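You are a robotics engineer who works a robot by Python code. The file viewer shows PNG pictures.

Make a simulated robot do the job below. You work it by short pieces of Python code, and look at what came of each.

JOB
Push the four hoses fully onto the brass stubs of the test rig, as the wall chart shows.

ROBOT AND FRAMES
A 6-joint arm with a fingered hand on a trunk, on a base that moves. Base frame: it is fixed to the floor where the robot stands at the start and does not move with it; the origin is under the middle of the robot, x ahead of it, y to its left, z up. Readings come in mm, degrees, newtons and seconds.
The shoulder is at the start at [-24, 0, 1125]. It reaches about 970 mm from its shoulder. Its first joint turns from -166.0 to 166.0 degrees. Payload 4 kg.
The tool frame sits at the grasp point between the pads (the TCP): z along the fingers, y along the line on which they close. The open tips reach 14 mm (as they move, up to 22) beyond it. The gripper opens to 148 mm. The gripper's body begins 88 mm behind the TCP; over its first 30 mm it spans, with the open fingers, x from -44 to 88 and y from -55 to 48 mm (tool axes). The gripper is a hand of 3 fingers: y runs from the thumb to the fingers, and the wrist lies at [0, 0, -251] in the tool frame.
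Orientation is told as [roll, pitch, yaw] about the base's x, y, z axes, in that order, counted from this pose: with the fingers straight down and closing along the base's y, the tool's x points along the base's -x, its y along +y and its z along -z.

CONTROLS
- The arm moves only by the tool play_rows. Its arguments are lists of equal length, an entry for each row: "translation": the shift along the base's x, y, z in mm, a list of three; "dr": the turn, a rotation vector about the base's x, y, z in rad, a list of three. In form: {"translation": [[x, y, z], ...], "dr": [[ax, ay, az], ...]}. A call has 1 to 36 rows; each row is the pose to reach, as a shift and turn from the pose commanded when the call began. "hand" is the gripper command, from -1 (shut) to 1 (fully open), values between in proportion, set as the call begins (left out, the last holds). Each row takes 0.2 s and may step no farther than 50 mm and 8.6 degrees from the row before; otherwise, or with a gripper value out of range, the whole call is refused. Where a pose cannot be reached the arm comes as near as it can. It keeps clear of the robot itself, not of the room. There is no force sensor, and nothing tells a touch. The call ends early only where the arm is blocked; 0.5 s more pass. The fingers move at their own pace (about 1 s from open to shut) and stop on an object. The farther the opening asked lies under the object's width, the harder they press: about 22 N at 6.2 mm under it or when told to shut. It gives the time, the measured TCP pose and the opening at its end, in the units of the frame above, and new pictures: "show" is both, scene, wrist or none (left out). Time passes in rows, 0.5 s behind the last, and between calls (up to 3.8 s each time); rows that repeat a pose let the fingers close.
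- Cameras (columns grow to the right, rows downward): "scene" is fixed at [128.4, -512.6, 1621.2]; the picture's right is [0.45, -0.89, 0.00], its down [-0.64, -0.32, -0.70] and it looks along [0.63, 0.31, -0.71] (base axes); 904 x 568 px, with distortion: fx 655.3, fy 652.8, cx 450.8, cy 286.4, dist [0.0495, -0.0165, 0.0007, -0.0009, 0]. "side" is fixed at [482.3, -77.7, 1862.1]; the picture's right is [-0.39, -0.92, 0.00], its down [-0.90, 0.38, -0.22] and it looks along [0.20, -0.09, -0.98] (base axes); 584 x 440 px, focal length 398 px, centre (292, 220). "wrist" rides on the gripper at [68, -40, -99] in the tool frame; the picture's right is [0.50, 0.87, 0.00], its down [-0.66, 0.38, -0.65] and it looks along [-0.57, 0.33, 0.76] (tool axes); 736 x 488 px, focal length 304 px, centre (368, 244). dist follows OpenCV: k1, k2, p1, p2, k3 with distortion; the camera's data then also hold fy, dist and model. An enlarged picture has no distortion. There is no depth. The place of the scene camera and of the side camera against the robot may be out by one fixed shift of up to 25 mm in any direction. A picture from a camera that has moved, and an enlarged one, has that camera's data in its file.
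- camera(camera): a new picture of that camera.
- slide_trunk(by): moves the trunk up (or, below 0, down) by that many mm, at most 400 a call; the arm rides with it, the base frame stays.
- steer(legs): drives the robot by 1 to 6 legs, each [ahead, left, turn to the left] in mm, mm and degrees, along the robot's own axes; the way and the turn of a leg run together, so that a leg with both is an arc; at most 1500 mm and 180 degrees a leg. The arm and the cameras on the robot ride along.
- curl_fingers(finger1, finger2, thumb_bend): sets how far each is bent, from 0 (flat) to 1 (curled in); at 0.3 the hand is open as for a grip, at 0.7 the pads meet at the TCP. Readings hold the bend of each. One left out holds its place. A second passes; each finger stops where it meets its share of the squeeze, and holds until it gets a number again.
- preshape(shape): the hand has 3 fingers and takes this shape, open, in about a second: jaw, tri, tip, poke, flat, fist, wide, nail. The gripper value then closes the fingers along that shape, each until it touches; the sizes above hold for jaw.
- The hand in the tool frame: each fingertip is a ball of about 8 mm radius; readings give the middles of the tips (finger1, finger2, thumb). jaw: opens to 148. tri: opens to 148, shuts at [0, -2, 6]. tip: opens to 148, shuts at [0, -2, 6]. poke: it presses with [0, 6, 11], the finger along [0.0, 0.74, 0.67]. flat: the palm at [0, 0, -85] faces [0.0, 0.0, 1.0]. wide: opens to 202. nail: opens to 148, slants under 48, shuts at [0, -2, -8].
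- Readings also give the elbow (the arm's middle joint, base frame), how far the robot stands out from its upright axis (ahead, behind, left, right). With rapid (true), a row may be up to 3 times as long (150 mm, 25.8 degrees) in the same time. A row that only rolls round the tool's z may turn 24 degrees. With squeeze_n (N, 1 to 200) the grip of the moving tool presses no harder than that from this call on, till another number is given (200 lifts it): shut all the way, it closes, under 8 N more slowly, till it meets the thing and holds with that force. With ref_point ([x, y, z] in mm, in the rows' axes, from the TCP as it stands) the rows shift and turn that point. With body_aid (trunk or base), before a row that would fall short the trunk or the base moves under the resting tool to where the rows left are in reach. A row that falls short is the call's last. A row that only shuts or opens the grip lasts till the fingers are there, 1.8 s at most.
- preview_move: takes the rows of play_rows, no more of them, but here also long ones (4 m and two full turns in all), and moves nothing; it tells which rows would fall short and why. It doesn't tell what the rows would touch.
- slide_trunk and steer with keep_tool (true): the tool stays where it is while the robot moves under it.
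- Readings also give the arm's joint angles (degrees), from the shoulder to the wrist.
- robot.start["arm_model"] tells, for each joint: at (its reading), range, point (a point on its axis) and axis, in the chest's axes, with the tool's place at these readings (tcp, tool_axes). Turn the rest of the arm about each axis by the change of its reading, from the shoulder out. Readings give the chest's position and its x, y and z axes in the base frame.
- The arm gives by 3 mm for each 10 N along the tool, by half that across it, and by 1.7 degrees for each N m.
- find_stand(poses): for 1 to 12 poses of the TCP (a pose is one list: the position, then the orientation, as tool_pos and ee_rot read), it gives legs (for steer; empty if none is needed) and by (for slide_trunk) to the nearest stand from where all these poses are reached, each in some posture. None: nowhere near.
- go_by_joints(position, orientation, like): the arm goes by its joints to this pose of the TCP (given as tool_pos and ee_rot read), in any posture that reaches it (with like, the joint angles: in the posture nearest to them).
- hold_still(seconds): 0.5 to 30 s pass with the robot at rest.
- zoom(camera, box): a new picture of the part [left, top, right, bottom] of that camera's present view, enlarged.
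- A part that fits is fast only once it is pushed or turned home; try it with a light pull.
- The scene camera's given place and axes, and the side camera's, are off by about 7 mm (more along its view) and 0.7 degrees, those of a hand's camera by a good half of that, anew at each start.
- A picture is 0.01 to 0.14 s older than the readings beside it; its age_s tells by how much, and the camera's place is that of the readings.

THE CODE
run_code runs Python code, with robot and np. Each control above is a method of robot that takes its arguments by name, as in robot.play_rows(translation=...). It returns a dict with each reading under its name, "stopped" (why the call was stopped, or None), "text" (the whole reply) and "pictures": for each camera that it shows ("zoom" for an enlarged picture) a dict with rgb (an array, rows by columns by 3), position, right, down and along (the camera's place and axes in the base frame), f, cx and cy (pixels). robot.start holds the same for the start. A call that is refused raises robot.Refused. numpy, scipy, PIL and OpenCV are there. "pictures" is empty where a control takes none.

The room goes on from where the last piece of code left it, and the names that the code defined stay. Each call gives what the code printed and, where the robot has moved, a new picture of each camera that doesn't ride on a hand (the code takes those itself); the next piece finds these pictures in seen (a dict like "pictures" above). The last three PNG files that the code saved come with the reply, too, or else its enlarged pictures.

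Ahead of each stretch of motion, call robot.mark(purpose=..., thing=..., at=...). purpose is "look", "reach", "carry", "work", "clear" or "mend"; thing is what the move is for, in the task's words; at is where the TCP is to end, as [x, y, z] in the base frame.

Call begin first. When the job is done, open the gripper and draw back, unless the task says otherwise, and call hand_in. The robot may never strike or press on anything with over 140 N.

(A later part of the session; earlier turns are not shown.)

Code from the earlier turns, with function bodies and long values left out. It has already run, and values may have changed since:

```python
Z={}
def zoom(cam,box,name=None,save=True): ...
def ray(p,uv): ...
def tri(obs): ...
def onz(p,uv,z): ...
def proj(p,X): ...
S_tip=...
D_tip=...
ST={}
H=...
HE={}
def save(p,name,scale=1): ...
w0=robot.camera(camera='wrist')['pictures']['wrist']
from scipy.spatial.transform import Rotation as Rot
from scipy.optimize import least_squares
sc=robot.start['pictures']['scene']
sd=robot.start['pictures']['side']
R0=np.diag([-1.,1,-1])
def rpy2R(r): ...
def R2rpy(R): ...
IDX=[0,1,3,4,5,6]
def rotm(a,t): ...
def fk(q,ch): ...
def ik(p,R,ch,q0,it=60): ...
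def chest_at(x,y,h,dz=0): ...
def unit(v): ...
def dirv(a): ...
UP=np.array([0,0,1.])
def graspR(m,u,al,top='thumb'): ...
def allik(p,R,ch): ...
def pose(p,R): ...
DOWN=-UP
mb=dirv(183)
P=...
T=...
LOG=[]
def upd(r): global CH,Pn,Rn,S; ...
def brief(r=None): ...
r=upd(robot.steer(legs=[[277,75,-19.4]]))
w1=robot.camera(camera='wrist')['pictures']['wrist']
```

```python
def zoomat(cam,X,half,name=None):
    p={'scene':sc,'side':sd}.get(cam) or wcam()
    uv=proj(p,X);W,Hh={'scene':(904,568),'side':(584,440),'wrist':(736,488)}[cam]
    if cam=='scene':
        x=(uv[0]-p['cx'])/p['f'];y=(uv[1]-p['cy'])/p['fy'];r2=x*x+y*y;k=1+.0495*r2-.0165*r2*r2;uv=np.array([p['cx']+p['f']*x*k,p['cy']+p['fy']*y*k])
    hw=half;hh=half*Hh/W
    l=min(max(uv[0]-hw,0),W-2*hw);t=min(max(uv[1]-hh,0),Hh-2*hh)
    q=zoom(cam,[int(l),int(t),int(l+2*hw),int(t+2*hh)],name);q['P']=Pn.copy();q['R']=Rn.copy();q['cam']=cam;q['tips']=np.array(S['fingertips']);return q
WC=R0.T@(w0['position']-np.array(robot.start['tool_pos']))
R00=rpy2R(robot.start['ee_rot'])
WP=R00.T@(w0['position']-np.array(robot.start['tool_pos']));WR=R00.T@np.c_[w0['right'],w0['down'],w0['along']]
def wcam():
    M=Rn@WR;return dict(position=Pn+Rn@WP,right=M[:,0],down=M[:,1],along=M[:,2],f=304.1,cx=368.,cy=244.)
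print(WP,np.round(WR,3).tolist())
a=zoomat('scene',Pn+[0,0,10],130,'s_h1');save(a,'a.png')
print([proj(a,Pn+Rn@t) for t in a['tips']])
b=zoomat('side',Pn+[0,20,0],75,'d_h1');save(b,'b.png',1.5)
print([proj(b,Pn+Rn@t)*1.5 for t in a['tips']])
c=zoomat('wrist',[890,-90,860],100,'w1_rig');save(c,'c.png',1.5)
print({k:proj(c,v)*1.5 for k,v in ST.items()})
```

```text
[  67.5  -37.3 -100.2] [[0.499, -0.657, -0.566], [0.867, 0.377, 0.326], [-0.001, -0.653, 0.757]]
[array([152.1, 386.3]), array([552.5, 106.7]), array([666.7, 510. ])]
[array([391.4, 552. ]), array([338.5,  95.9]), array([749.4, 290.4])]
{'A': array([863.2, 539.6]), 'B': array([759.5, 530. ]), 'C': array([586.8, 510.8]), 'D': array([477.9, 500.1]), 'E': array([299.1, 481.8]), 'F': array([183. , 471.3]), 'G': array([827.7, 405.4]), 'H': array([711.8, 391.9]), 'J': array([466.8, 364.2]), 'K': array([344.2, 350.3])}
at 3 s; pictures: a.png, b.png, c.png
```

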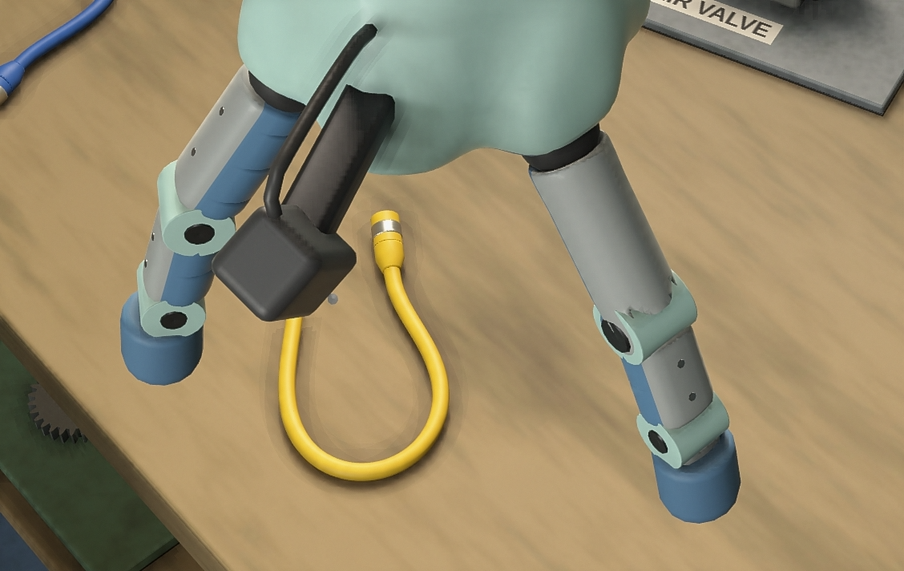

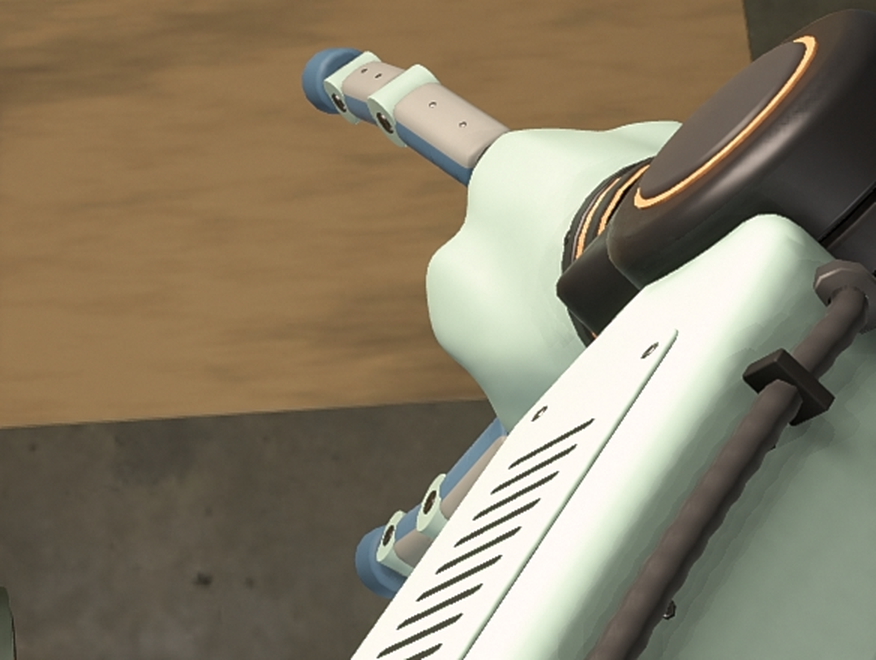

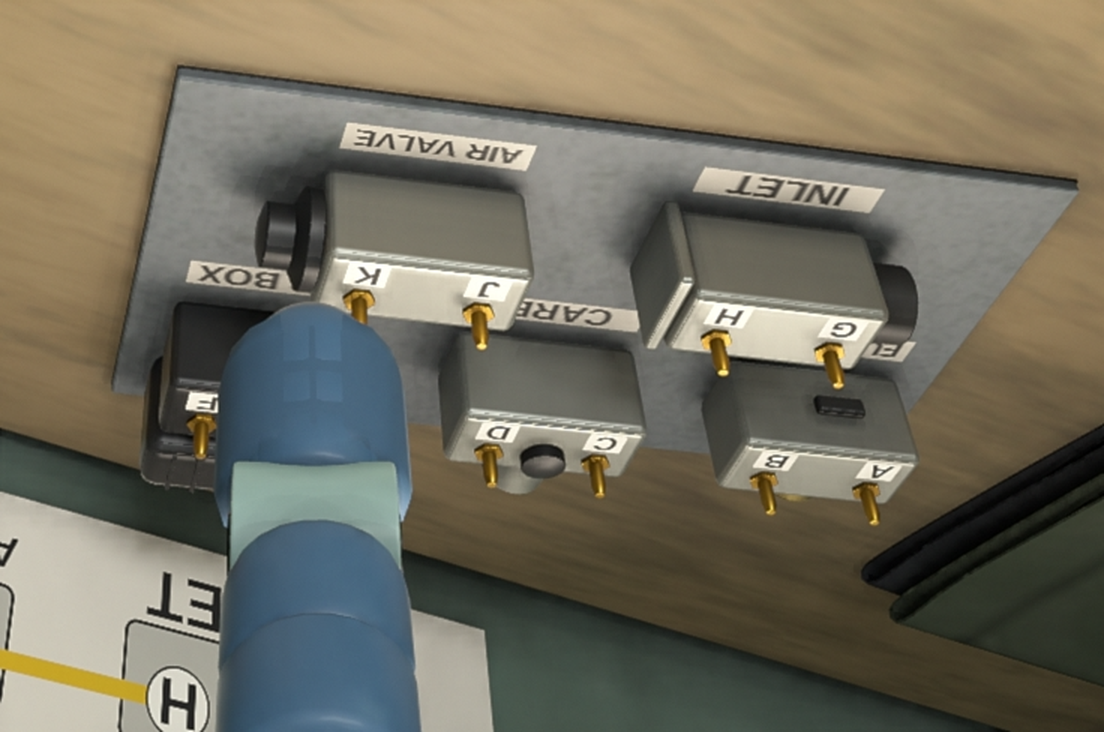

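```python
from scipy.spatial.transform import RotationSpline
from scipy.interpolate import CubicSpline, PchipInterpolator
def rowsfor(wps,vmax=40,wmax=7.0,minrows=2,P0=None,R0_=None):
    P0=Pn if P0 is None else P0;Ra=Rn if R0_ is None else R0_
    Ps=[P0]+[np.array(w[0],float) for w in wps];Rs=[Ra]+[w[1] for w in wps]
    c=[0]
    for i in range(1,len(Ps)):
        c.append(c[-1]+max(np.linalg.norm(Ps[i]-Ps[i-1])/vmax,np.degrees(Rot.from_matrix(Rs[i]@Rs[i-1].T).magnitude())/wmax,1e-3))
    c=np.array(c)
    ps=PchipInterpolator(c,np.array(Ps));rs=RotationSpline(c,Rot.from_matrix(np.array(Rs)))
    n=max(minrows,int(np.ceil(c[-1]))+1)
    while True:
        k=min(2,(n-1)//2)
        v=np.ones(n)
        for j in range(k): v[j]=v[-1-j]=(j+1)/(k+1)
        s=np.cumsum(v)/v.sum()*c[-1];s[-1]=c[-1]
        P=ps(s);R=rs(s).as_matrix()
        PP=np.vstack([P0,P]);RR=Rot.from_matrix(np.concatenate([[Ra],R]))
        if np.linalg.norm(np.diff(PP,axis=0),axis=1).max()<=min(49,vmax*1.2) and np.degrees((RR[1:]*RR[:-1].inv()).magnitude()).max()<=min(8.4,wmax*1.2):break
        n+=1
    return P,R
def torows(P,R,P0,Ra): return dict(translation=(P-P0).tolist(),dr=Rot.from_matrix(R@Ra.T).as_rotvec().tolist())
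def check(wps,**kw):
    P,R=rowsfor(wps,**kw);q=np.array(S['joint angles'],float);out=[]
    for p,r in zip(P,R):
        q,e=ik(p,r,CH,q);out.append(np.r_[q[IDX],e])
    out=np.array(out);print('rows',len(P),'min',out.min(0),'max',out.max(0),'end',out[-1],'maxstep',np.abs(np.diff(out,axis=0)).max(0))
    if len(P)<=36: print(robot.preview_move(**torows(P,R,Pn,Rn))['text'])
def go(wps,hand=None,extra=0,quiet=False,**kw):
    ka={k:kw.pop(k) for k in ('squeeze_n','body_aid') if k in kw}
    P,R=rowsfor(wps,**kw)
    if extra: P=np.vstack([P]+[P[-1:]]*extra);R=np.concatenate([R]+[R[-1:]]*extra)
    P0,Ra=Pn,Rn
    for i in range(0,len(P),36):
        a=torows(P[i:i+36],R[i:i+36],P0,Ra);a.update(ka)
        if hand is not None and i==0:a['hand']=hand
        r=upd(robot.play_rows(**a));P0,Ra=P[min(i+35,len(P)-1)],R[min(i+35,len(P)-1)]
        if r['stopped']:break
    if not quiet: brief();print(' err',Pn-P[-1],np.degrees(Rot.from_matrix(Rn@R[-1].T).as_rotvec()))
    return r
def hw(w): return -1+2*w/148
print(Rn.T@(w1['position']-Pn))
Rb=graspR(mb,UP,35)
R1=graspR(mb,UP,70)
check([([680,60,1010],R1)])
```

```text
[ 67.8 -39.  -99. ]
rows 13 min [ -23.2   -8.6   99.2   -7.9   58.8 -134.2    0. ] max [ 44.   22.6 124.7   5.3  71.3   2.8   0. ] end [-23.2  22.6  99.2  -2.6  71.3   2.8   0. ] maxstep [ 8.6  5.   5.3  3.2  2.3 16.3  0. ]
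every row is in reach
fingertips at the last pose, as now bent (base frame): [[713.0, 133.0, 990.0], [720.0, -9.0, 990.0], [601.0, 56.0, 1032.0]]
at 3 s; pictures: scene, side
```

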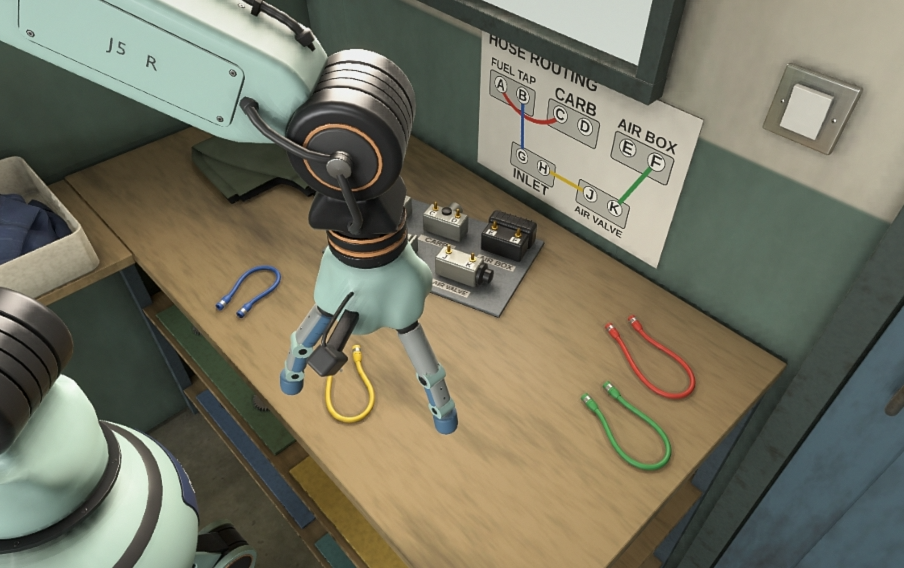

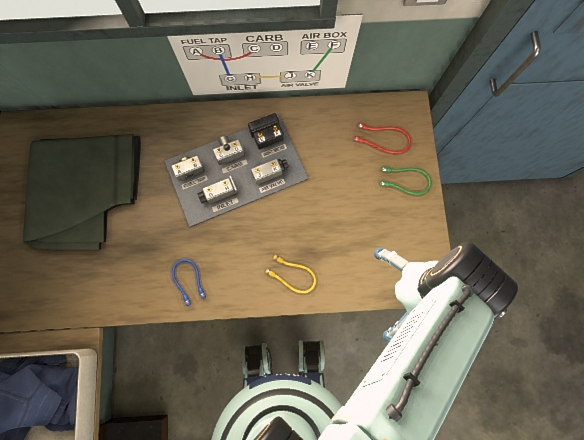

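```python
WP=np.array([67.9,-39.2,-99.0])
Pc,Rc=Pn.copy(),Rn.copy()
def check(wps,**kw):
    P,R=rowsfor(wps,P0=Pc,R0_=Rc,**kw);q=np.array(S['joint angles'],float);out=[]
    for p,r in zip(P,R):
        q,e=ik(p,r,CH,q);out.append(np.r_[q[IDX],e])
    out=np.array(out);print('rows',len(P),'min',out.min(0),'max',out.max(0),'end',out[-1],'maxstep',np.abs(np.diff(out,axis=0)).max(0))
    return out
def play(P,R,hand=None,quiet=False,**ka):
    global Pc,Rc
    P=np.array(P);R=np.array(R)
    for i in range(0,len(P),36):
        a=torows(P[i:i+36],R[i:i+36],Pc,Rc);a.update(ka)
        if hand is not None and i==0:a['hand']=hand
        r=upd(robot.play_rows(**a));j=min(i+35,len(P)-1);Pc,Rc=P[j].copy(),R[j].copy()
        if r['stopped']:
            print('STOPPED',r['text']);Pc,Rc=Pn.copy(),Rn.copy();break
    if not quiet: brief();print(' meas-cmd',Pn-Pc,np.round(np.degrees(Rot.from_matrix(Rn@Rc.T).as_rotvec()),2),'fk-cmd',fk(np.array(S['joint angles']),CH)[0]-Pc)
    return r
def go(wps,hand=None,extra=0,quiet=False,**kw):
    ka={k:kw.pop(k) for k in ('squeeze_n','body_aid') if k in kw}
    P,R=rowsfor(wps,P0=Pc,R0_=Rc,**kw)
    if extra: P=np.vstack([P]+[P[-1:]]*extra);R=np.concatenate([R]+[R[-1:]]*extra)
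    return play(P,R,hand,quiet,**ka)
_z=zoomat
def zoomat(cam,X,half,name=None):
    q=_z(cam,X,half,name);q['Pc']=Pc.copy();q['Rc']=Rc.copy();q['t']=S['time'];return q
def wpic(name):
    q=robot.camera(camera='wrist')['pictures']['wrist'];q.update(P=Pn.copy(),R=Rn.copy(),Pc=Pc.copy(),Rc=Rc.copy(),cam='wrist',tips=np.array(S['fingertips']),t=S['time']);Z[name]=q;return q
robot.mark(purpose='reach',thing='blue hose',at=[620,112,835])
go([([680,70,1000],R1)],hand=hw(32))
w=wpic('w2');save(w,'w.png',1.5);print(Rn.T@(w['position']-Pn),Rc.T@(w['position']-Pc))
save(zoomat('scene',Pn-30*Rn[:,2],80,'s_h2'),'a.png')
```

```text
t 5.6 stop None pos [677.8, 71.5, 999.8] rot [-20.2, -0.1, -86.9] w 30.0 bend [0.62, 0.62, 0.62] 
 tips [[20.3, 12.2, 5.8], [-20.4, 12.1, 6.2], [-0.3, -23.9, 6.3]] q [-24.4, 23.5, 0.0, 99.8, -2.4, 70.0, 4.0] base [276.1, 26.4, -19.0]
 meas-cmd [-2.2  1.5 -0.2] [-0.1  0.2  0.1] fk-cmd [-1.7  0.1 -0.5]
[ 68.2 -38.1 -99.3] [ 70.  -39.8 -98.3]
at 6 s; pictures: scene, side, w.png, a.png
```

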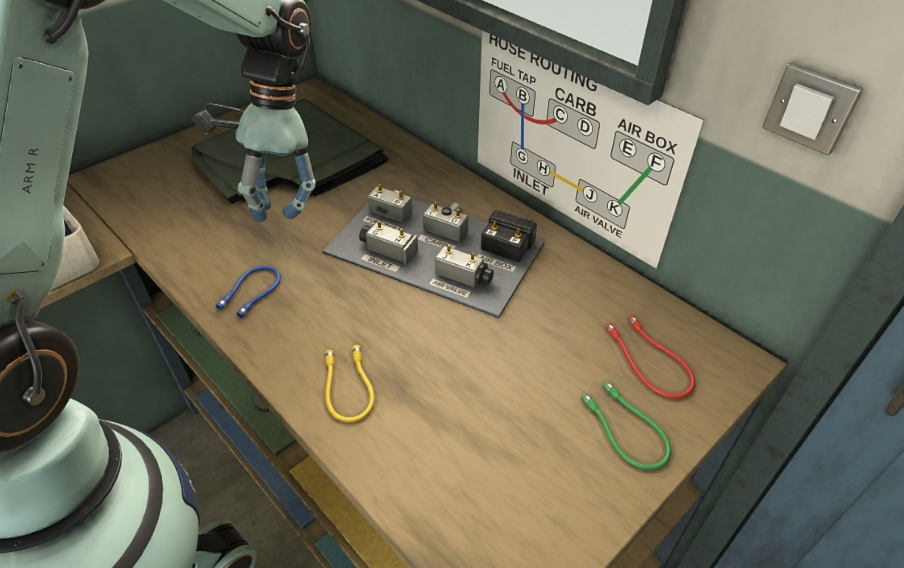

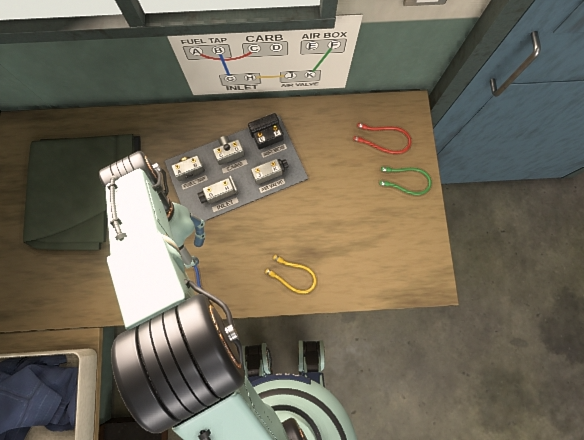

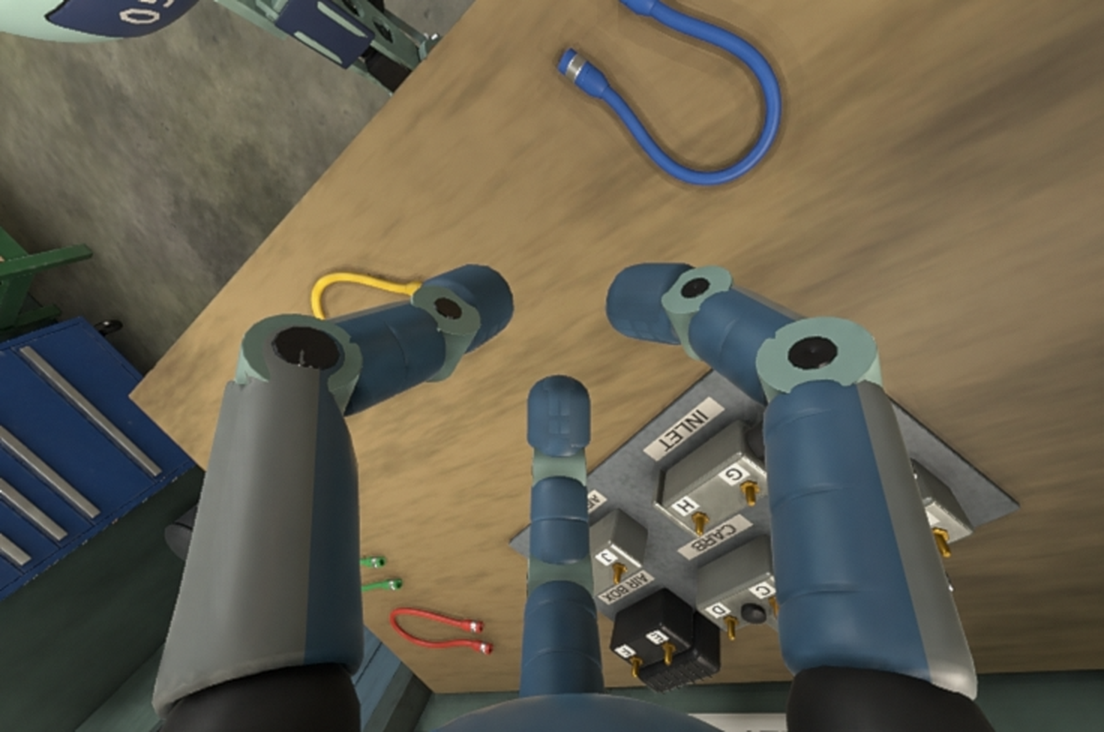

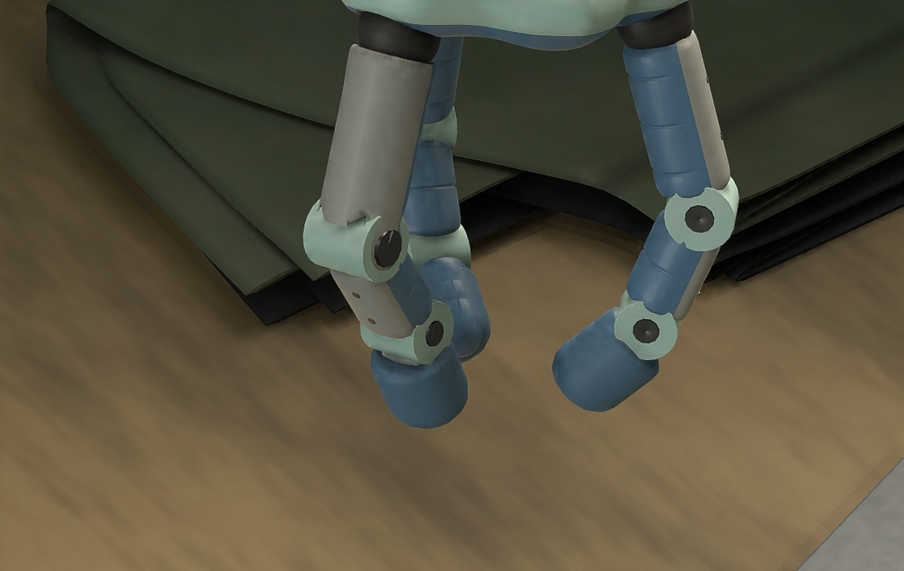

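```python
a=zoomat('wrist',[880,-90,880],95,'w2_rig');save(a,'a.png',1.5)
b=zoomat('wrist',[615,125,830],65,'w2_blue');save(b,'b.png',1.5)
c=zoomat('wrist',Pn+6*Rn[:,2],125,'w2_f');save(c,'c.png',1.5)
print([proj(c,Pn+Rn@t)*1.5 for t in c['tips']])
print([proj(Z['s_h2'],Pn+Rn@t) for t in c['tips']])
print({k:proj(a,v)*1.5 for k,v in ST.items()})
```

```text
[array([766.4, 263.9]), array([545.2, 537.2]), array([314. , 259.2])]
[array([412.8, 385.2]), array([542.1, 426.1]), array([391.8, 447.1])]
{'A': array([1599.3,  308.2]), 'B': array([1295.9,  414.6]), 'C': array([916.9, 542.9]), 'D': array([722.6, 610.5]), 'E': array([463. , 699.2]), 'F': array([326.6, 748.6]), 'G': array([805.9,  98.9]), 'H': array([595.9, 211.1]), 'J': array([264.9, 391.8]), 'K': array([131.7, 462.4])}
at 6 s; pictures: a.png, b.png, c.png
```

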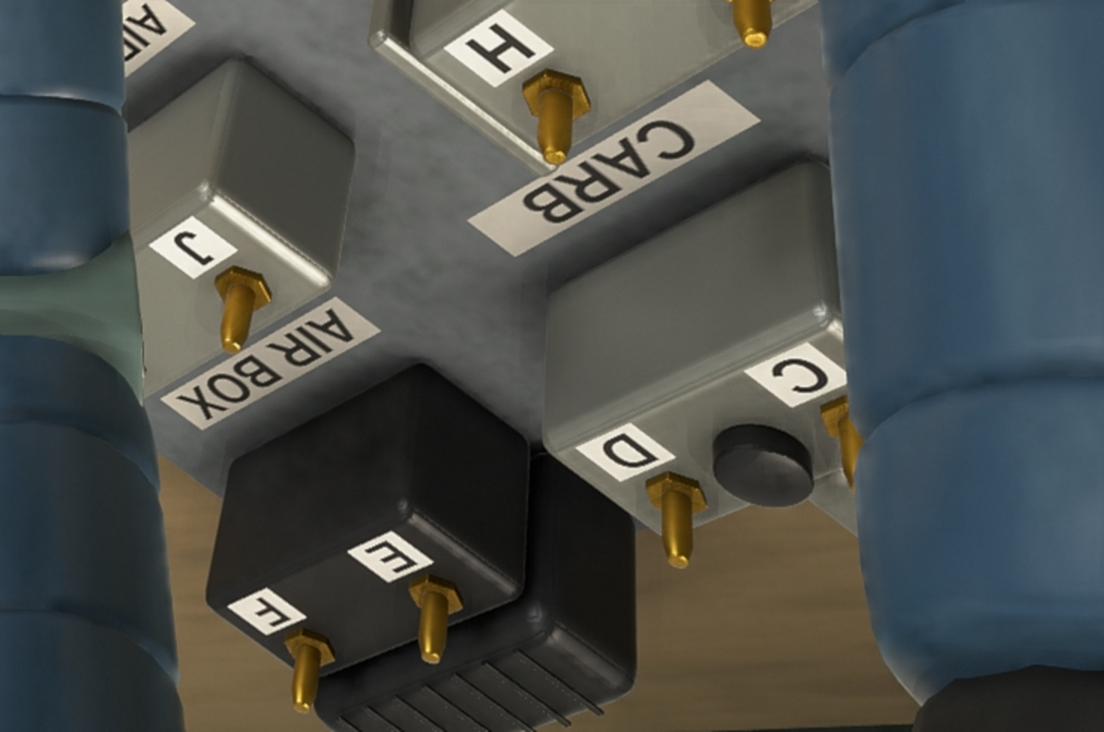

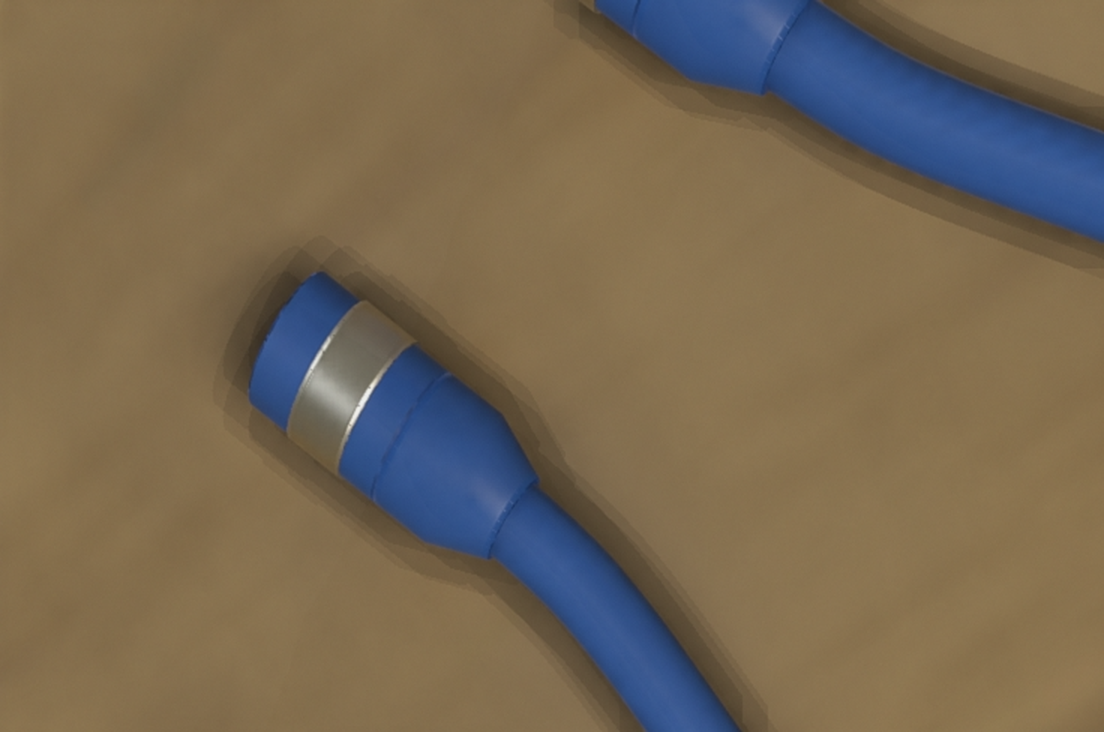

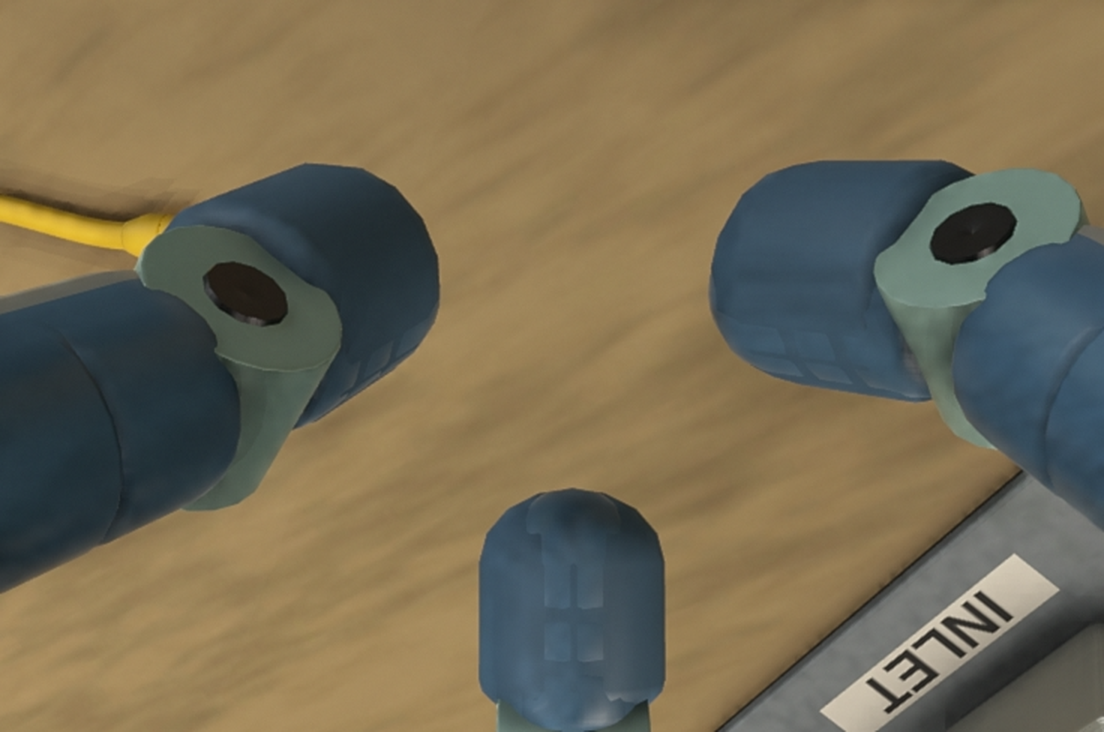

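```python
for k in Z:
    Z[k].setdefault('cam','scene' if k.startswith('s_') else 'side' if k.startswith('d_') else 'wrist')
Z['d_hand'].update(P=np.array(robot.start['tool_pos']),R=R00,tips=np.array(robot.start['fingertips']),t=0)
for k in('s_h1','d_h1','w1_rig'): Z[k]['t']=2.5
OBS=[] # (picture, point, uv, sigma px)
def ob(pic,d,scale=1,sig=1.5):
    for k,uv in d.items(): OBS.append((pic,k,np.array(uv,float)/scale,sig))
ob('s_rig',S_tip);ob('d_rig',D_tip)
for k,(n,a,b,c,d) in H.items():
    ob('s_'+n,{k+'m':a,k+'t':c},sig=3);ob('d_'+n,{k+'m':b,k+'t':d},sig=2.5)
ob('w1_rig',dict(A=(874,521),B=(770,510),C=(601,493),D=(491,483),F=(201,456),G=(839,383),H=(724,371),J=(482,345)),1.5)
ob('w2_rig',dict(G=(756,40),H=(556,158),J=(232,347),D=(679,562),E=(431,657),F=(303,708)),1.5)
ob('w2',dict(A=(944,553)),1.5,1.2)
ob('w2_blue',dict(b2m=(286,333),b2t=(515,520)),1.5,3)
ob('s_h1',{'@0':(161,345),'@2':(698,480)},sig=7)
ob('s_h2',{'@1':(594,369),'@2':(425,388)},sig=7)
ob('d_h1',{'@1':(336,81),'@0':(390,563)},1.5,sig=4)
ob('d_hand',{'@1':(150,235),'@2':(678,303)},1.5,sig=4)
ob('w2_f',{'@0':(815,270),'@1':(572,570),'@2':(345,265)},1.5,sig=9)
PTS={k:v.copy() for k,v in ST.items()}
for k,(m,t) in HE.items(): PTS[k+'m']=m.copy();PTS[k+'t']=t.copy()
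CAL={c:np.zeros(6) for c in('scene','side','wrist')};DP={}
def rv(v): return Rot.from_rotvec(v).as_matrix()
def handpose(p,dp=None):
    d=(DP if dp is None else dp).get(p['t'],np.zeros(6))
    return p['P']+d[:3],rv(np.radians(d[3:]))@p['R']
def cam(p,cal=None,dp=None):
    cal=cal or CAL;c=cal[p['cam']];q=dict(f=p['f'],cx=p['cx'],cy=p['cy'],fy=p.get('fy',p['f']))
    if p['cam']=='wrist':
        P,R=handpose(p,dp);M=R@rv(np.radians(c[3:]))@WR;q['position']=P+R@(WP+c[:3])
    else:
        M=rv(np.radians(c[3:]))@np.c_[p['right'],p['down'],p['along']];q['position']=np.array(p['position'])+c[:3]
    q.update(right=M[:,0],down=M[:,1],along=M[:,2]);return q
# nominal wrist axes, exact
_r=np.array([.5,np.sqrt(3)/2,0]);_a=unit(WR[:,2]-(WR[:,2]@_r)*_r);WR=np.c_[_r,np.cross(_a,_r),_a]
def ba(show=True):
    global CAL,DP
    names=sorted({o[1] for o in OBS if o[1][0]!='@'});ts=sorted({Z[o[0]]['t'] for o in OBS if Z[o[0]]['cam']=='wrist' or o[1][0]=='@'})
    x0=np.r_[CAL['scene'],CAL['side'],CAL['wrist'],np.concatenate([DP.get(t,np.zeros(6)) for t in ts]),np.concatenate([PTS[n] for n in names])]
    def un(x):
        cal=dict(scene=x[:6],side=x[6:12],wrist=x[12:18]);dp={t:x[18+6*i:24+6*i] for i,t in enumerate(ts)};o=18+6*len(ts)
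        return cal,dp,{n:x[o+3*i:o+3*i+3] for i,n in enumerate(names)}
    def res(x,det=False):
        cal,dp,pts=un(x);r=[];cs={}
        for pic,k,uv,s in OBS:
            if pic not in cs: cs[pic]=cam(Z[pic],cal,dp)
            if k[0]=='@':
                P,R=handpose(Z[pic],dp);X=P+R@Z[pic]['tips'][int(k[1])]
            else:X=pts[k]
            r.append((proj(cs[pic],X)-uv)/s)
        if det:return r
        r+= [cal['scene']/[14,14,14,.6,.6,.6],cal['side']/[14,14,14,.6,.6,.6],cal['wrist']/[3,3,3,.4,.4,.4],(cal['scene'][:3]-cal['side'][:3])/8]
        r+=[d/[.8,.8,.8,.12,.12,.12] for d in dp.values()]
        zs=np.array([pts[k][2] for k in ST]);r.append((zs-zs.mean())/.4)
        zs=np.array([pts[k+'m'][2]+pts[k+'t'][2] for k in HE])/2;r.append((zs-zs.mean())/.7)
        return np.concatenate(r)
    s=least_squares(res,x0,loss='soft_l1',f_scale=2);CAL,dp,pts=un(s.x);DP.update(dp);PTS.update(pts)
    if show:
        print('cost',s.cost,{k:np.round(v,2).tolist() for k,v in CAL.items()});print({k:np.round(v,2).tolist() for k,v in dp.items()})
        print([(o[0],o[1],r.round(1)) for o,r in zip(OBS,res(s.x,True)) if np.abs(r).max()>2])
        for n in names: print(n,pts[n],end='; ')
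ba()
```

```text
cost 17.369061238922235 {'scene': [-1.27, 2.7, -12.67, -0.05, 0.19, 0.64], 'side': [-3.55, 1.26, -20.38, -0.39, -0.07, -0.01], 'wrist': [-0.95, -2.6, -0.04, -0.02, 0.3, -0.01]}
{0: [0.45, -0.05, -0.03, -0.01, 0.0, -0.0], 2.5: [-0.53, 0.2, -0.11, 0.0, 0.05, 0.01], 5.6: [0.08, -0.17, 0.23, -0.02, -0.03, -0.0]}
[]
A [926.   48.6 881.8]; B [926.7   5.  881.8]; C [927.4 -65.6 881.8]; D [ 927.9 -109.7  881.8]; E [ 928.  -180.3  881.9]; F [ 928.7 -224.4  881.8]; G [837.4  -4.3 881.8]; H [837.7 -48.1 881.8]; J [ 838.3 -138.1  881.8]; K [ 838.8 -182.3  881.8]; b1m [590.6 148.2 828.3]; b1t [619.  150.6 826.7]; b2m [592.7 108.5 827.6]; b2t [620.1 108.9 827.5]; g1m [ 695.1 -429.7  827.3]; g1t [ 680.4 -452.8  827.5]; g2m [ 729.3 -450.5  828. ]; g2t [ 715.4 -474.3  826.9]; r1m [ 838.9 -419.   828.5]; r1t [ 822.5 -440.   826.5]; r2m [ 870.8 -446.4  828.5]; r2t [ 852.9 -466.8  826.7]; y1m [595.2 -61.  828.5]; y1t [573.9 -77.3 827. ]; y2m [620.4 -92.9 829.4]; y2t [ 599.5 -109.8  826.3];
at 6 s; pictures: none, as the robot has not moved
```

```python
def toolcam(p):
    c=CAL['wrist'];M=rv(np.radians(c[3:]))@WR
    return dict(f=p['f'],cx=p['cx'],cy=p['cy'],position=WP+c[:3],right=M[:,0],down=M[:,1],along=M[:,2])
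def onplane(p,uv,n,d):
    o,v=ray(p,uv);n=np.array(n,float);return o+v*(d-o@n)/(v@n)
tc=toolcam(Z['w2'])
for nm,uv in(('thDIP',(448,309)),('thPIP',(308,347))):
    print(nm,onplane(tc,np.array(uv)/1.5,[1,0,0],10.5))
n1=np.array([.5,-.866,0]);r1=np.array([.866,.5,0])
for nm,uv in(('f1DIP',(695,287)),('f1PIP',(812,352))):
    X=onplane(tc,np.array(uv)/1.5,n1,10.5);print(nm,X@r1,X[2])
# scene: finger2 pins
c2=cam(Z['s_h2']);P,R=handpose(Z['w2']);n2=R@np.array([-.5,-.866,0]);r2=R@np.array([-.866,.5,0])
for nm,uv in(('f2DIP',(646,330)),('f2PIP',(699,218))):
    X=onplane(c2,uv,n2,P@n2+10.5)-P;print(nm,X@r2,X@R[:,2])
cb=cam(Z['w2_blue'])
L=[(322,271),(362,301),(416,343),(451,373),(503,415),(539,483)];Rr=[(250,395),(288,430),(340,474),(373,498),(428,543),(491,557)]
m0=None
for a,b in zip(L,Rr):
    A_=onz(cb,np.array(a)/1.5,827.5);B_=onz(cb,np.array(b)/1.5,827.5);c_=(A_+B_)/2
    if m0 is None:m0=c_
    print(c_,np.linalg.norm(c_-m0).round(1),np.linalg.norm(A_-B_).round(1))
# stub size
cr=cam(Z['w2_rig']);X=PTS['H'];dep=(X-cr['position'])@cr['along'];print('stub dia',34/1.5*dep/cr['f'],'hex',66/1.5*dep/cr['f'])
for dz in(0,12,14,16,18,20):print(dz,proj(cr,X-[0,0,dz])*1.5)
cs=cam(Z['s_rig'])
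for dz in(0,12,14,16,18,20):print(dz,proj(cs,PTS['J']-[0,0,dz]))
save(zoomat('scene',ST['J']+[0,0,-20],40,'s_J'),'a.png')
```

```text
thDIP [ 10.5 -34.  -18.9]
thPIP [ 10.5 -52.5 -43.5]
f1DIP 38.51835143246101 -13.99138358014038
f1PIP 50.11630902962597 -43.43451615238811
f2DIP 40.54132952125117 -10.435806257514173
f2PIP 52.60632069058144 -41.80798346525774
[592.7 108.3 827.5] 0.0 11.7
[597.4 108.4 827.5] 4.6 12.2
[603.7 108.5 827.5] 10.9 12.4
[607.7 108.6 827.5] 14.9 12.2
[614.  108.7 827.5] 21.3 12.2
[620.  108.8 827.5] 27.2 7.3
stub dia 5.831109887035085 hex 11.31921331012693
0 [555.4 157.5]
12 [557.4 104.3]
14 [557.7  95.8]
16 [558.   87.3]
18 [558.4  78.9]
20 [558.7  70.7]
0 [499.7 284.9]
12 [499.7 304. ]
14 [499.8 307.1]
16 [499.8 310.2]
18 [499.8 313.4]
20 [499.8 316.5]
at 6 s; pictures: a.png
```

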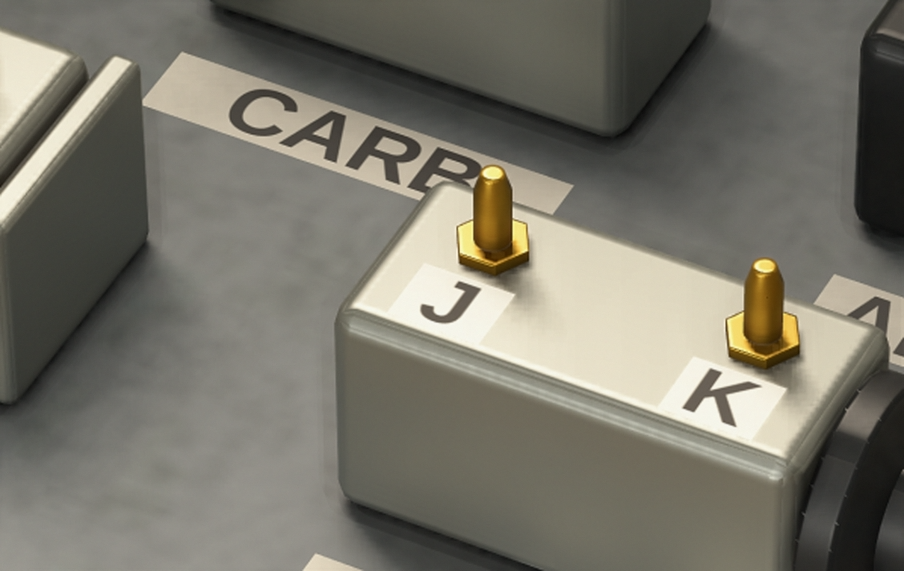

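```python
AL=38
def sleeve(k):
    m,t=PTS[k+'m'],PTS[k+'t'];d=m-t;d[2]=0;return m,unit(d)
m,d=sleeve('b1');Rg=graspR(d,UP,AL)
def tcpfor(X,R,r=17.7): return np.array(X)-R@np.array([0,r/2,6.0])
X=m-19*d;X[2]=831
pg=tcpfor(X,Rg);print(pg)
wp=[(pg+[5,0,42],Rg)]
check(wp);print(robot.preview_move(**torows(*rowsfor(wp,P0=Pc,R0_=Rc),Pc,Rc))['text'])
robot.mark(purpose='reach',thing='blue hose',at=pg.tolist())
go(wp,vmax=35,wmax=6)
w=wpic('w3');save(w,'w.png',1.5)
save(zoomat('scene',X+[0,-10,20],65,'s_3'),'a.png')
save(zoomat('wrist',X+[0,-15,0],75,'w3_b'),'b.png',1.5)
```

```text
[608.8 149.7 841.7]
rows 6 min [-32.   25.5  86.4  -2.1  71.4   4.4   0. ] max [-25.1  51.1  98.9   3.7  87.6   7.8   0.2] end [-32.   51.1  86.4   3.7  87.6   7.8   0. ] maxstep [2.  7.1 3.6 1.7 4.4 1.1 0.2]
every row is in reach
fingertips at the last pose, as now bent (base frame): [[615.0, 170.0, 870.0], [618.0, 130.0, 870.0], [594.0, 148.0, 899.0]]
t 7.3 stop None pos [615.2, 151.1, 883.4] rot [-52.0, -0.1, -85.2] w 30.0 bend [0.62, 0.62, 0.62] 
 tips [[20.3, 12.2, 5.8], [-20.4, 12.1, 6.2], [-0.3, -23.9, 6.3]] q [-32.2, 51.2, 0.0, 86.2, 3.7, 87.5, 8.0] base [276.1, 26.4, -19.0]
 meas-cmd [ 1.4  1.4 -0.3] [-0.1 -0.  -0.2] fk-cmd [ 0.6  1.6 -1.1]
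at 7 s; pictures: scene, side, w.png, a.png, b.png
```

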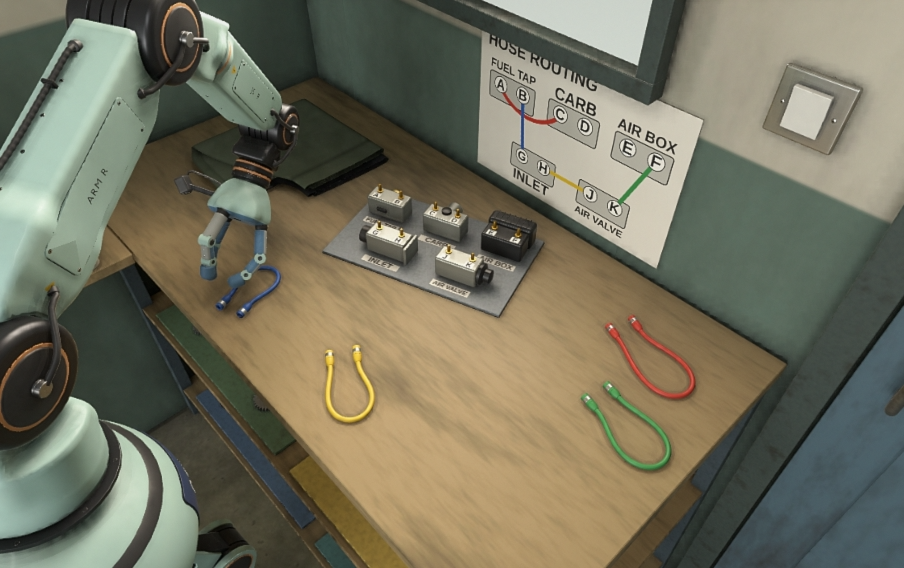

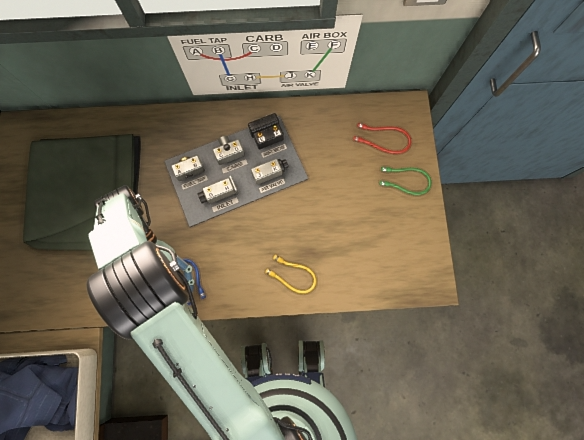

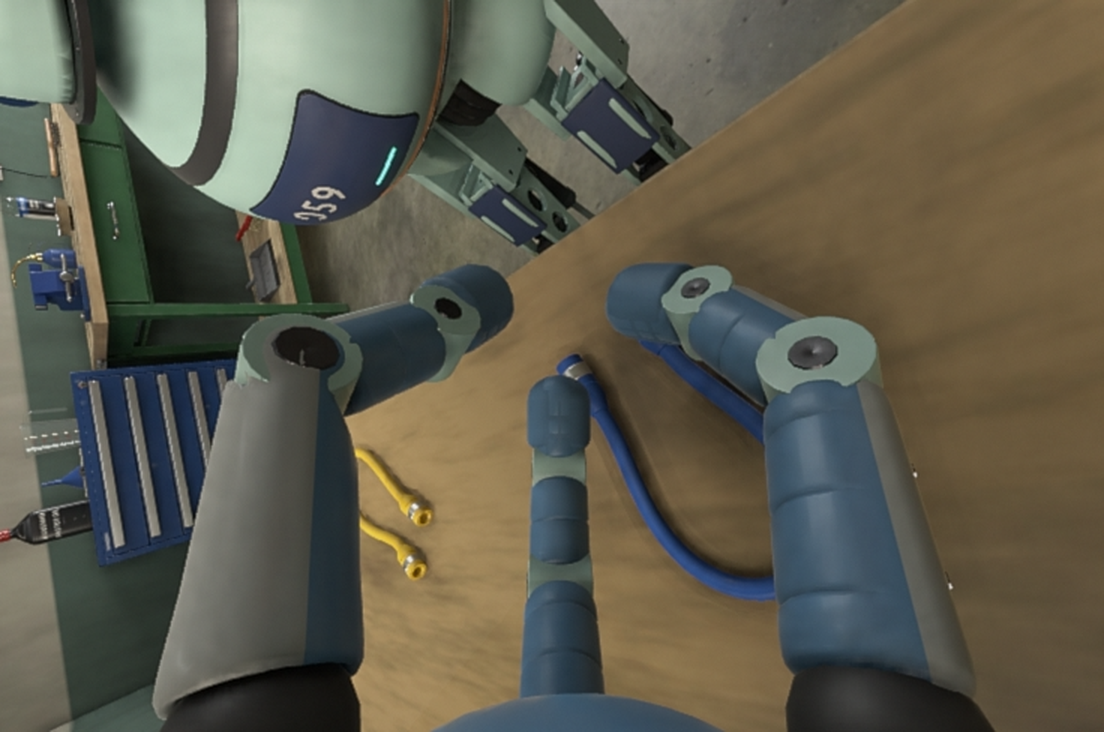

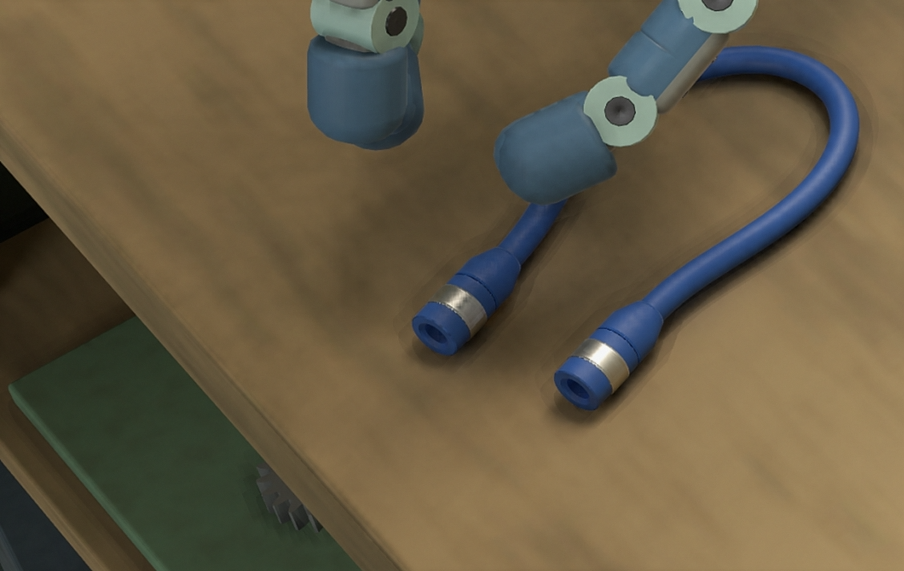

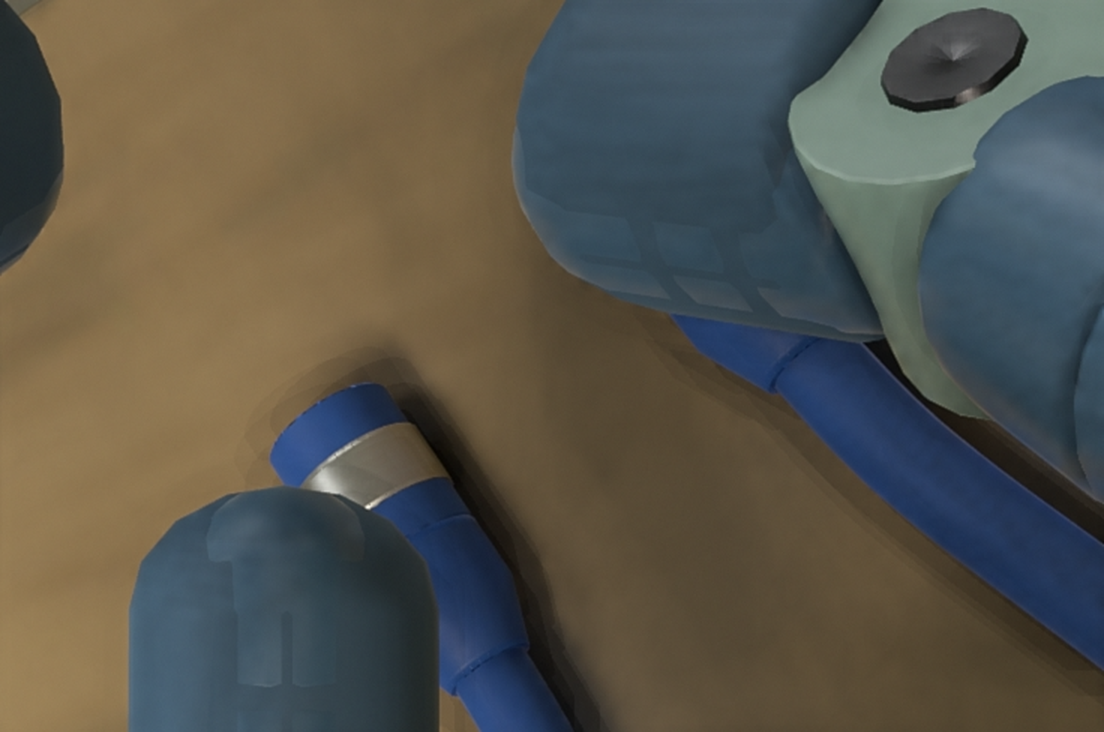

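```python
ob('w3_b',dict(b2m=(328,424),b2t=(489,667)),1.5,3)
ob('s_3',{'b1m':(432,334),'b2m':(575,388)},1,2);ob('s_3',{'@1':(541,160)},1,6)
a=zoomat('wrist',(PTS['y1m']+PTS['y2m'])/2,62,'w3_y');save(a,'a.png',1.5)
print(proj(cam(a),PTS['y1m'])*1.5,proj(cam(a),PTS['y2m'])*1.5)
ba()
```

```text
[584.7 229.2] [560.3 545.3]
cost 20.917809765093587 {'scene': [-1.16, 2.55, -13.39, 0.03, 0.17, 0.63], 'side': [-3.32, 0.33, -19.72, -0.3, -0.06, -0.03], 'wrist': [-0.48, -2.96, -0.16, -0.08, 0.32, 0.01]}
{0: [0.46, -0.02, -0.04, -0.01, 0.0, -0.0], 2.5: [-0.41, 0.29, -0.0, 0.0, 0.02, 0.02], 5.6: [0.36, -0.12, 0.33, -0.01, -0.04, -0.01], 7.3: [-0.39, -0.16, -0.2, 0.01, 0.01, -0.01]}
[]
A [926.4  49.  882.2]; B [927.1   5.4 882.2]; C [927.7 -65.2 882.2]; D [ 928.2 -109.4  882.2]; E [ 928.2 -180.   882.3]; F [ 928.9 -224.1  882.2]; G [837.6  -3.8 882.2]; H [837.9 -47.7 882.2]; J [ 838.5 -137.7  882.1]; K [ 838.9 -182.   882.2]; b1m [590.7 149.1 828.5]; b1t [619.5 151.2 827.2]; b2m [593.2 109.1 827.7]; b2t [620.2 109.6 827.9]; g1m [ 695.1 -429.1  827.7]; g1t [ 680.4 -452.2  827.8]; g2m [ 729.2 -449.9  828.3]; g2t [ 715.3 -473.6  827.2]; r1m [ 838.8 -418.5  828.8]; r1t [ 822.5 -439.5  826.8]; r2m [ 870.7 -445.9  828.9]; r2t [ 852.8 -466.2  827. ]; y1m [595.5 -60.5 828.9]; y1t [574.2 -76.7 827.4]; y2m [620.7 -92.4 829.7]; y2t [ 599.8 -109.3  826.7];
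at 7 s; pictures: a.png
```

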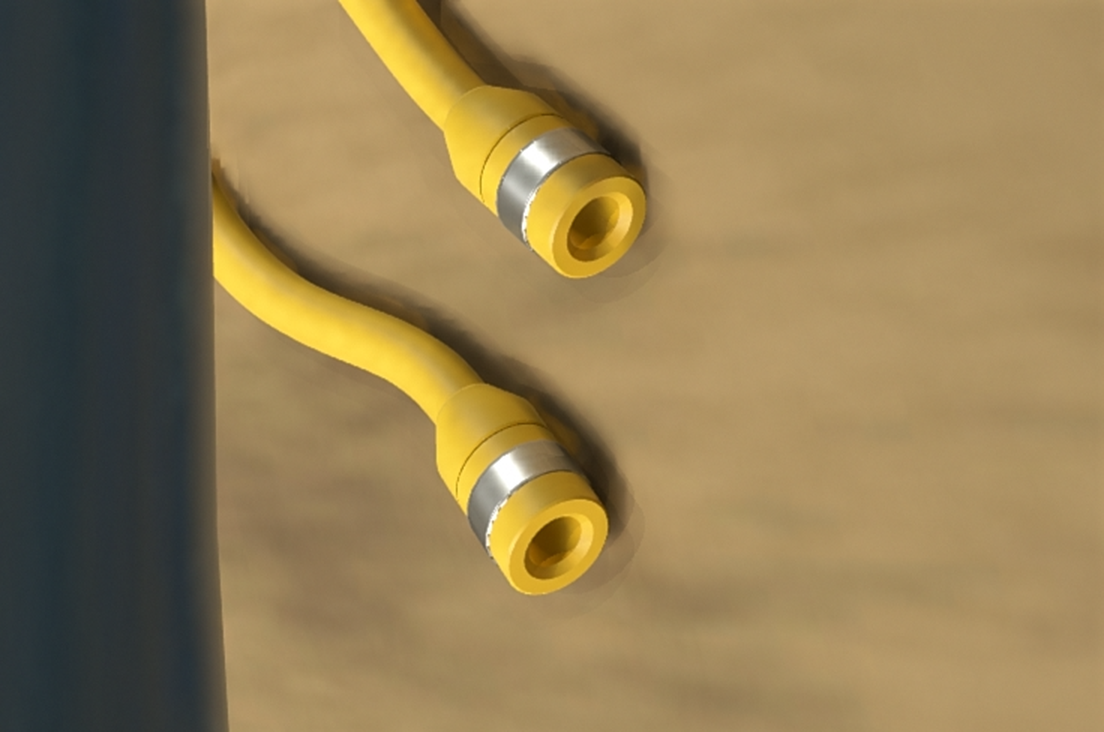

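```python
ob('w3_y',dict(y1m=(599,227),y2m=(558,546)),1.5,2)
ba(False);print({k:PTS[k] for k in('b1m','b1t','b2m','b2t','y1m','y2m','B','G')},CAL)
OFF=handpose(Z['w3'])[0]-Pc;print('true-cmd',OFF)
m,d=sleeve('b1');Rg=graspR(d,UP,AL)
X=m-18*d;X[2]=831.5
pg=tcpfor(X,Rg,21.2)-OFF
go([(pg+[0,0,14],Rg),(pg,Rg)],hand=hw(27),vmax=12)
print([Pn+Rn@t for t in S['fingertips']])
w=wpic('w4')
save(zoomat('scene',X+[0,-10,10],55,'s_4'),'a.png')
save(zoomat('wrist',X+[0,-5,0],100,'w4_b'),'b.png',1.5)
```

```text
{'b1m': array([590.7, 149.1, 828.5]), 'b1t': array([619.5, 151.1, 827.2]), 'b2m': array([593.2, 109. , 827.8]), 'b2t': array([620.3, 109.4, 828. ]), 'y1m': array([595.6, -60. , 827.9]), 'y2m': array([620.4, -92.6, 830.3]), 'B': array([927.2,   5.3, 882.4]), 'G': array([837.7,  -3.9, 882.3])} {'scene': array([ -1.8,   2.8, -13.4,   0. ,   0.1,   0.6]), 'side': array([ -3.7,   0.5, -19.7,  -0.3,  -0.1,  -0. ]), 'wrist': array([-0.3, -2.9, -0.3, -0. ,  0.3,  0. ])}
true-cmd [ 1.1  1.2 -0.3]
t 8.6 stop None pos [606.1, 149.8, 843.7] rot [-51.9, -0.2, -86.1] w 26.7 bend [0.63, 0.63, 0.63] 
 tips [[17.7, 10.3, 5.9], [-18.1, 9.8, 5.8], [0.4, -21.9, 5.1]] q [-31.5, 55.0, 0.0, 86.6, 4.1, 83.3, 7.9] base [276.1, 26.4, -19.0]
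 meas-cmd [ 0.3  0.8 -0.1] [-0.2 -0.1 -0.2] fk-cmd [ 0.1  0.  -0.5]
[array([606.6, 167.5, 831.9]), array([608.8, 131.8, 832.5]), array([588.6, 149.1, 857.8])]
at 9 s; pictures: scene, side, a.png, b.png
```

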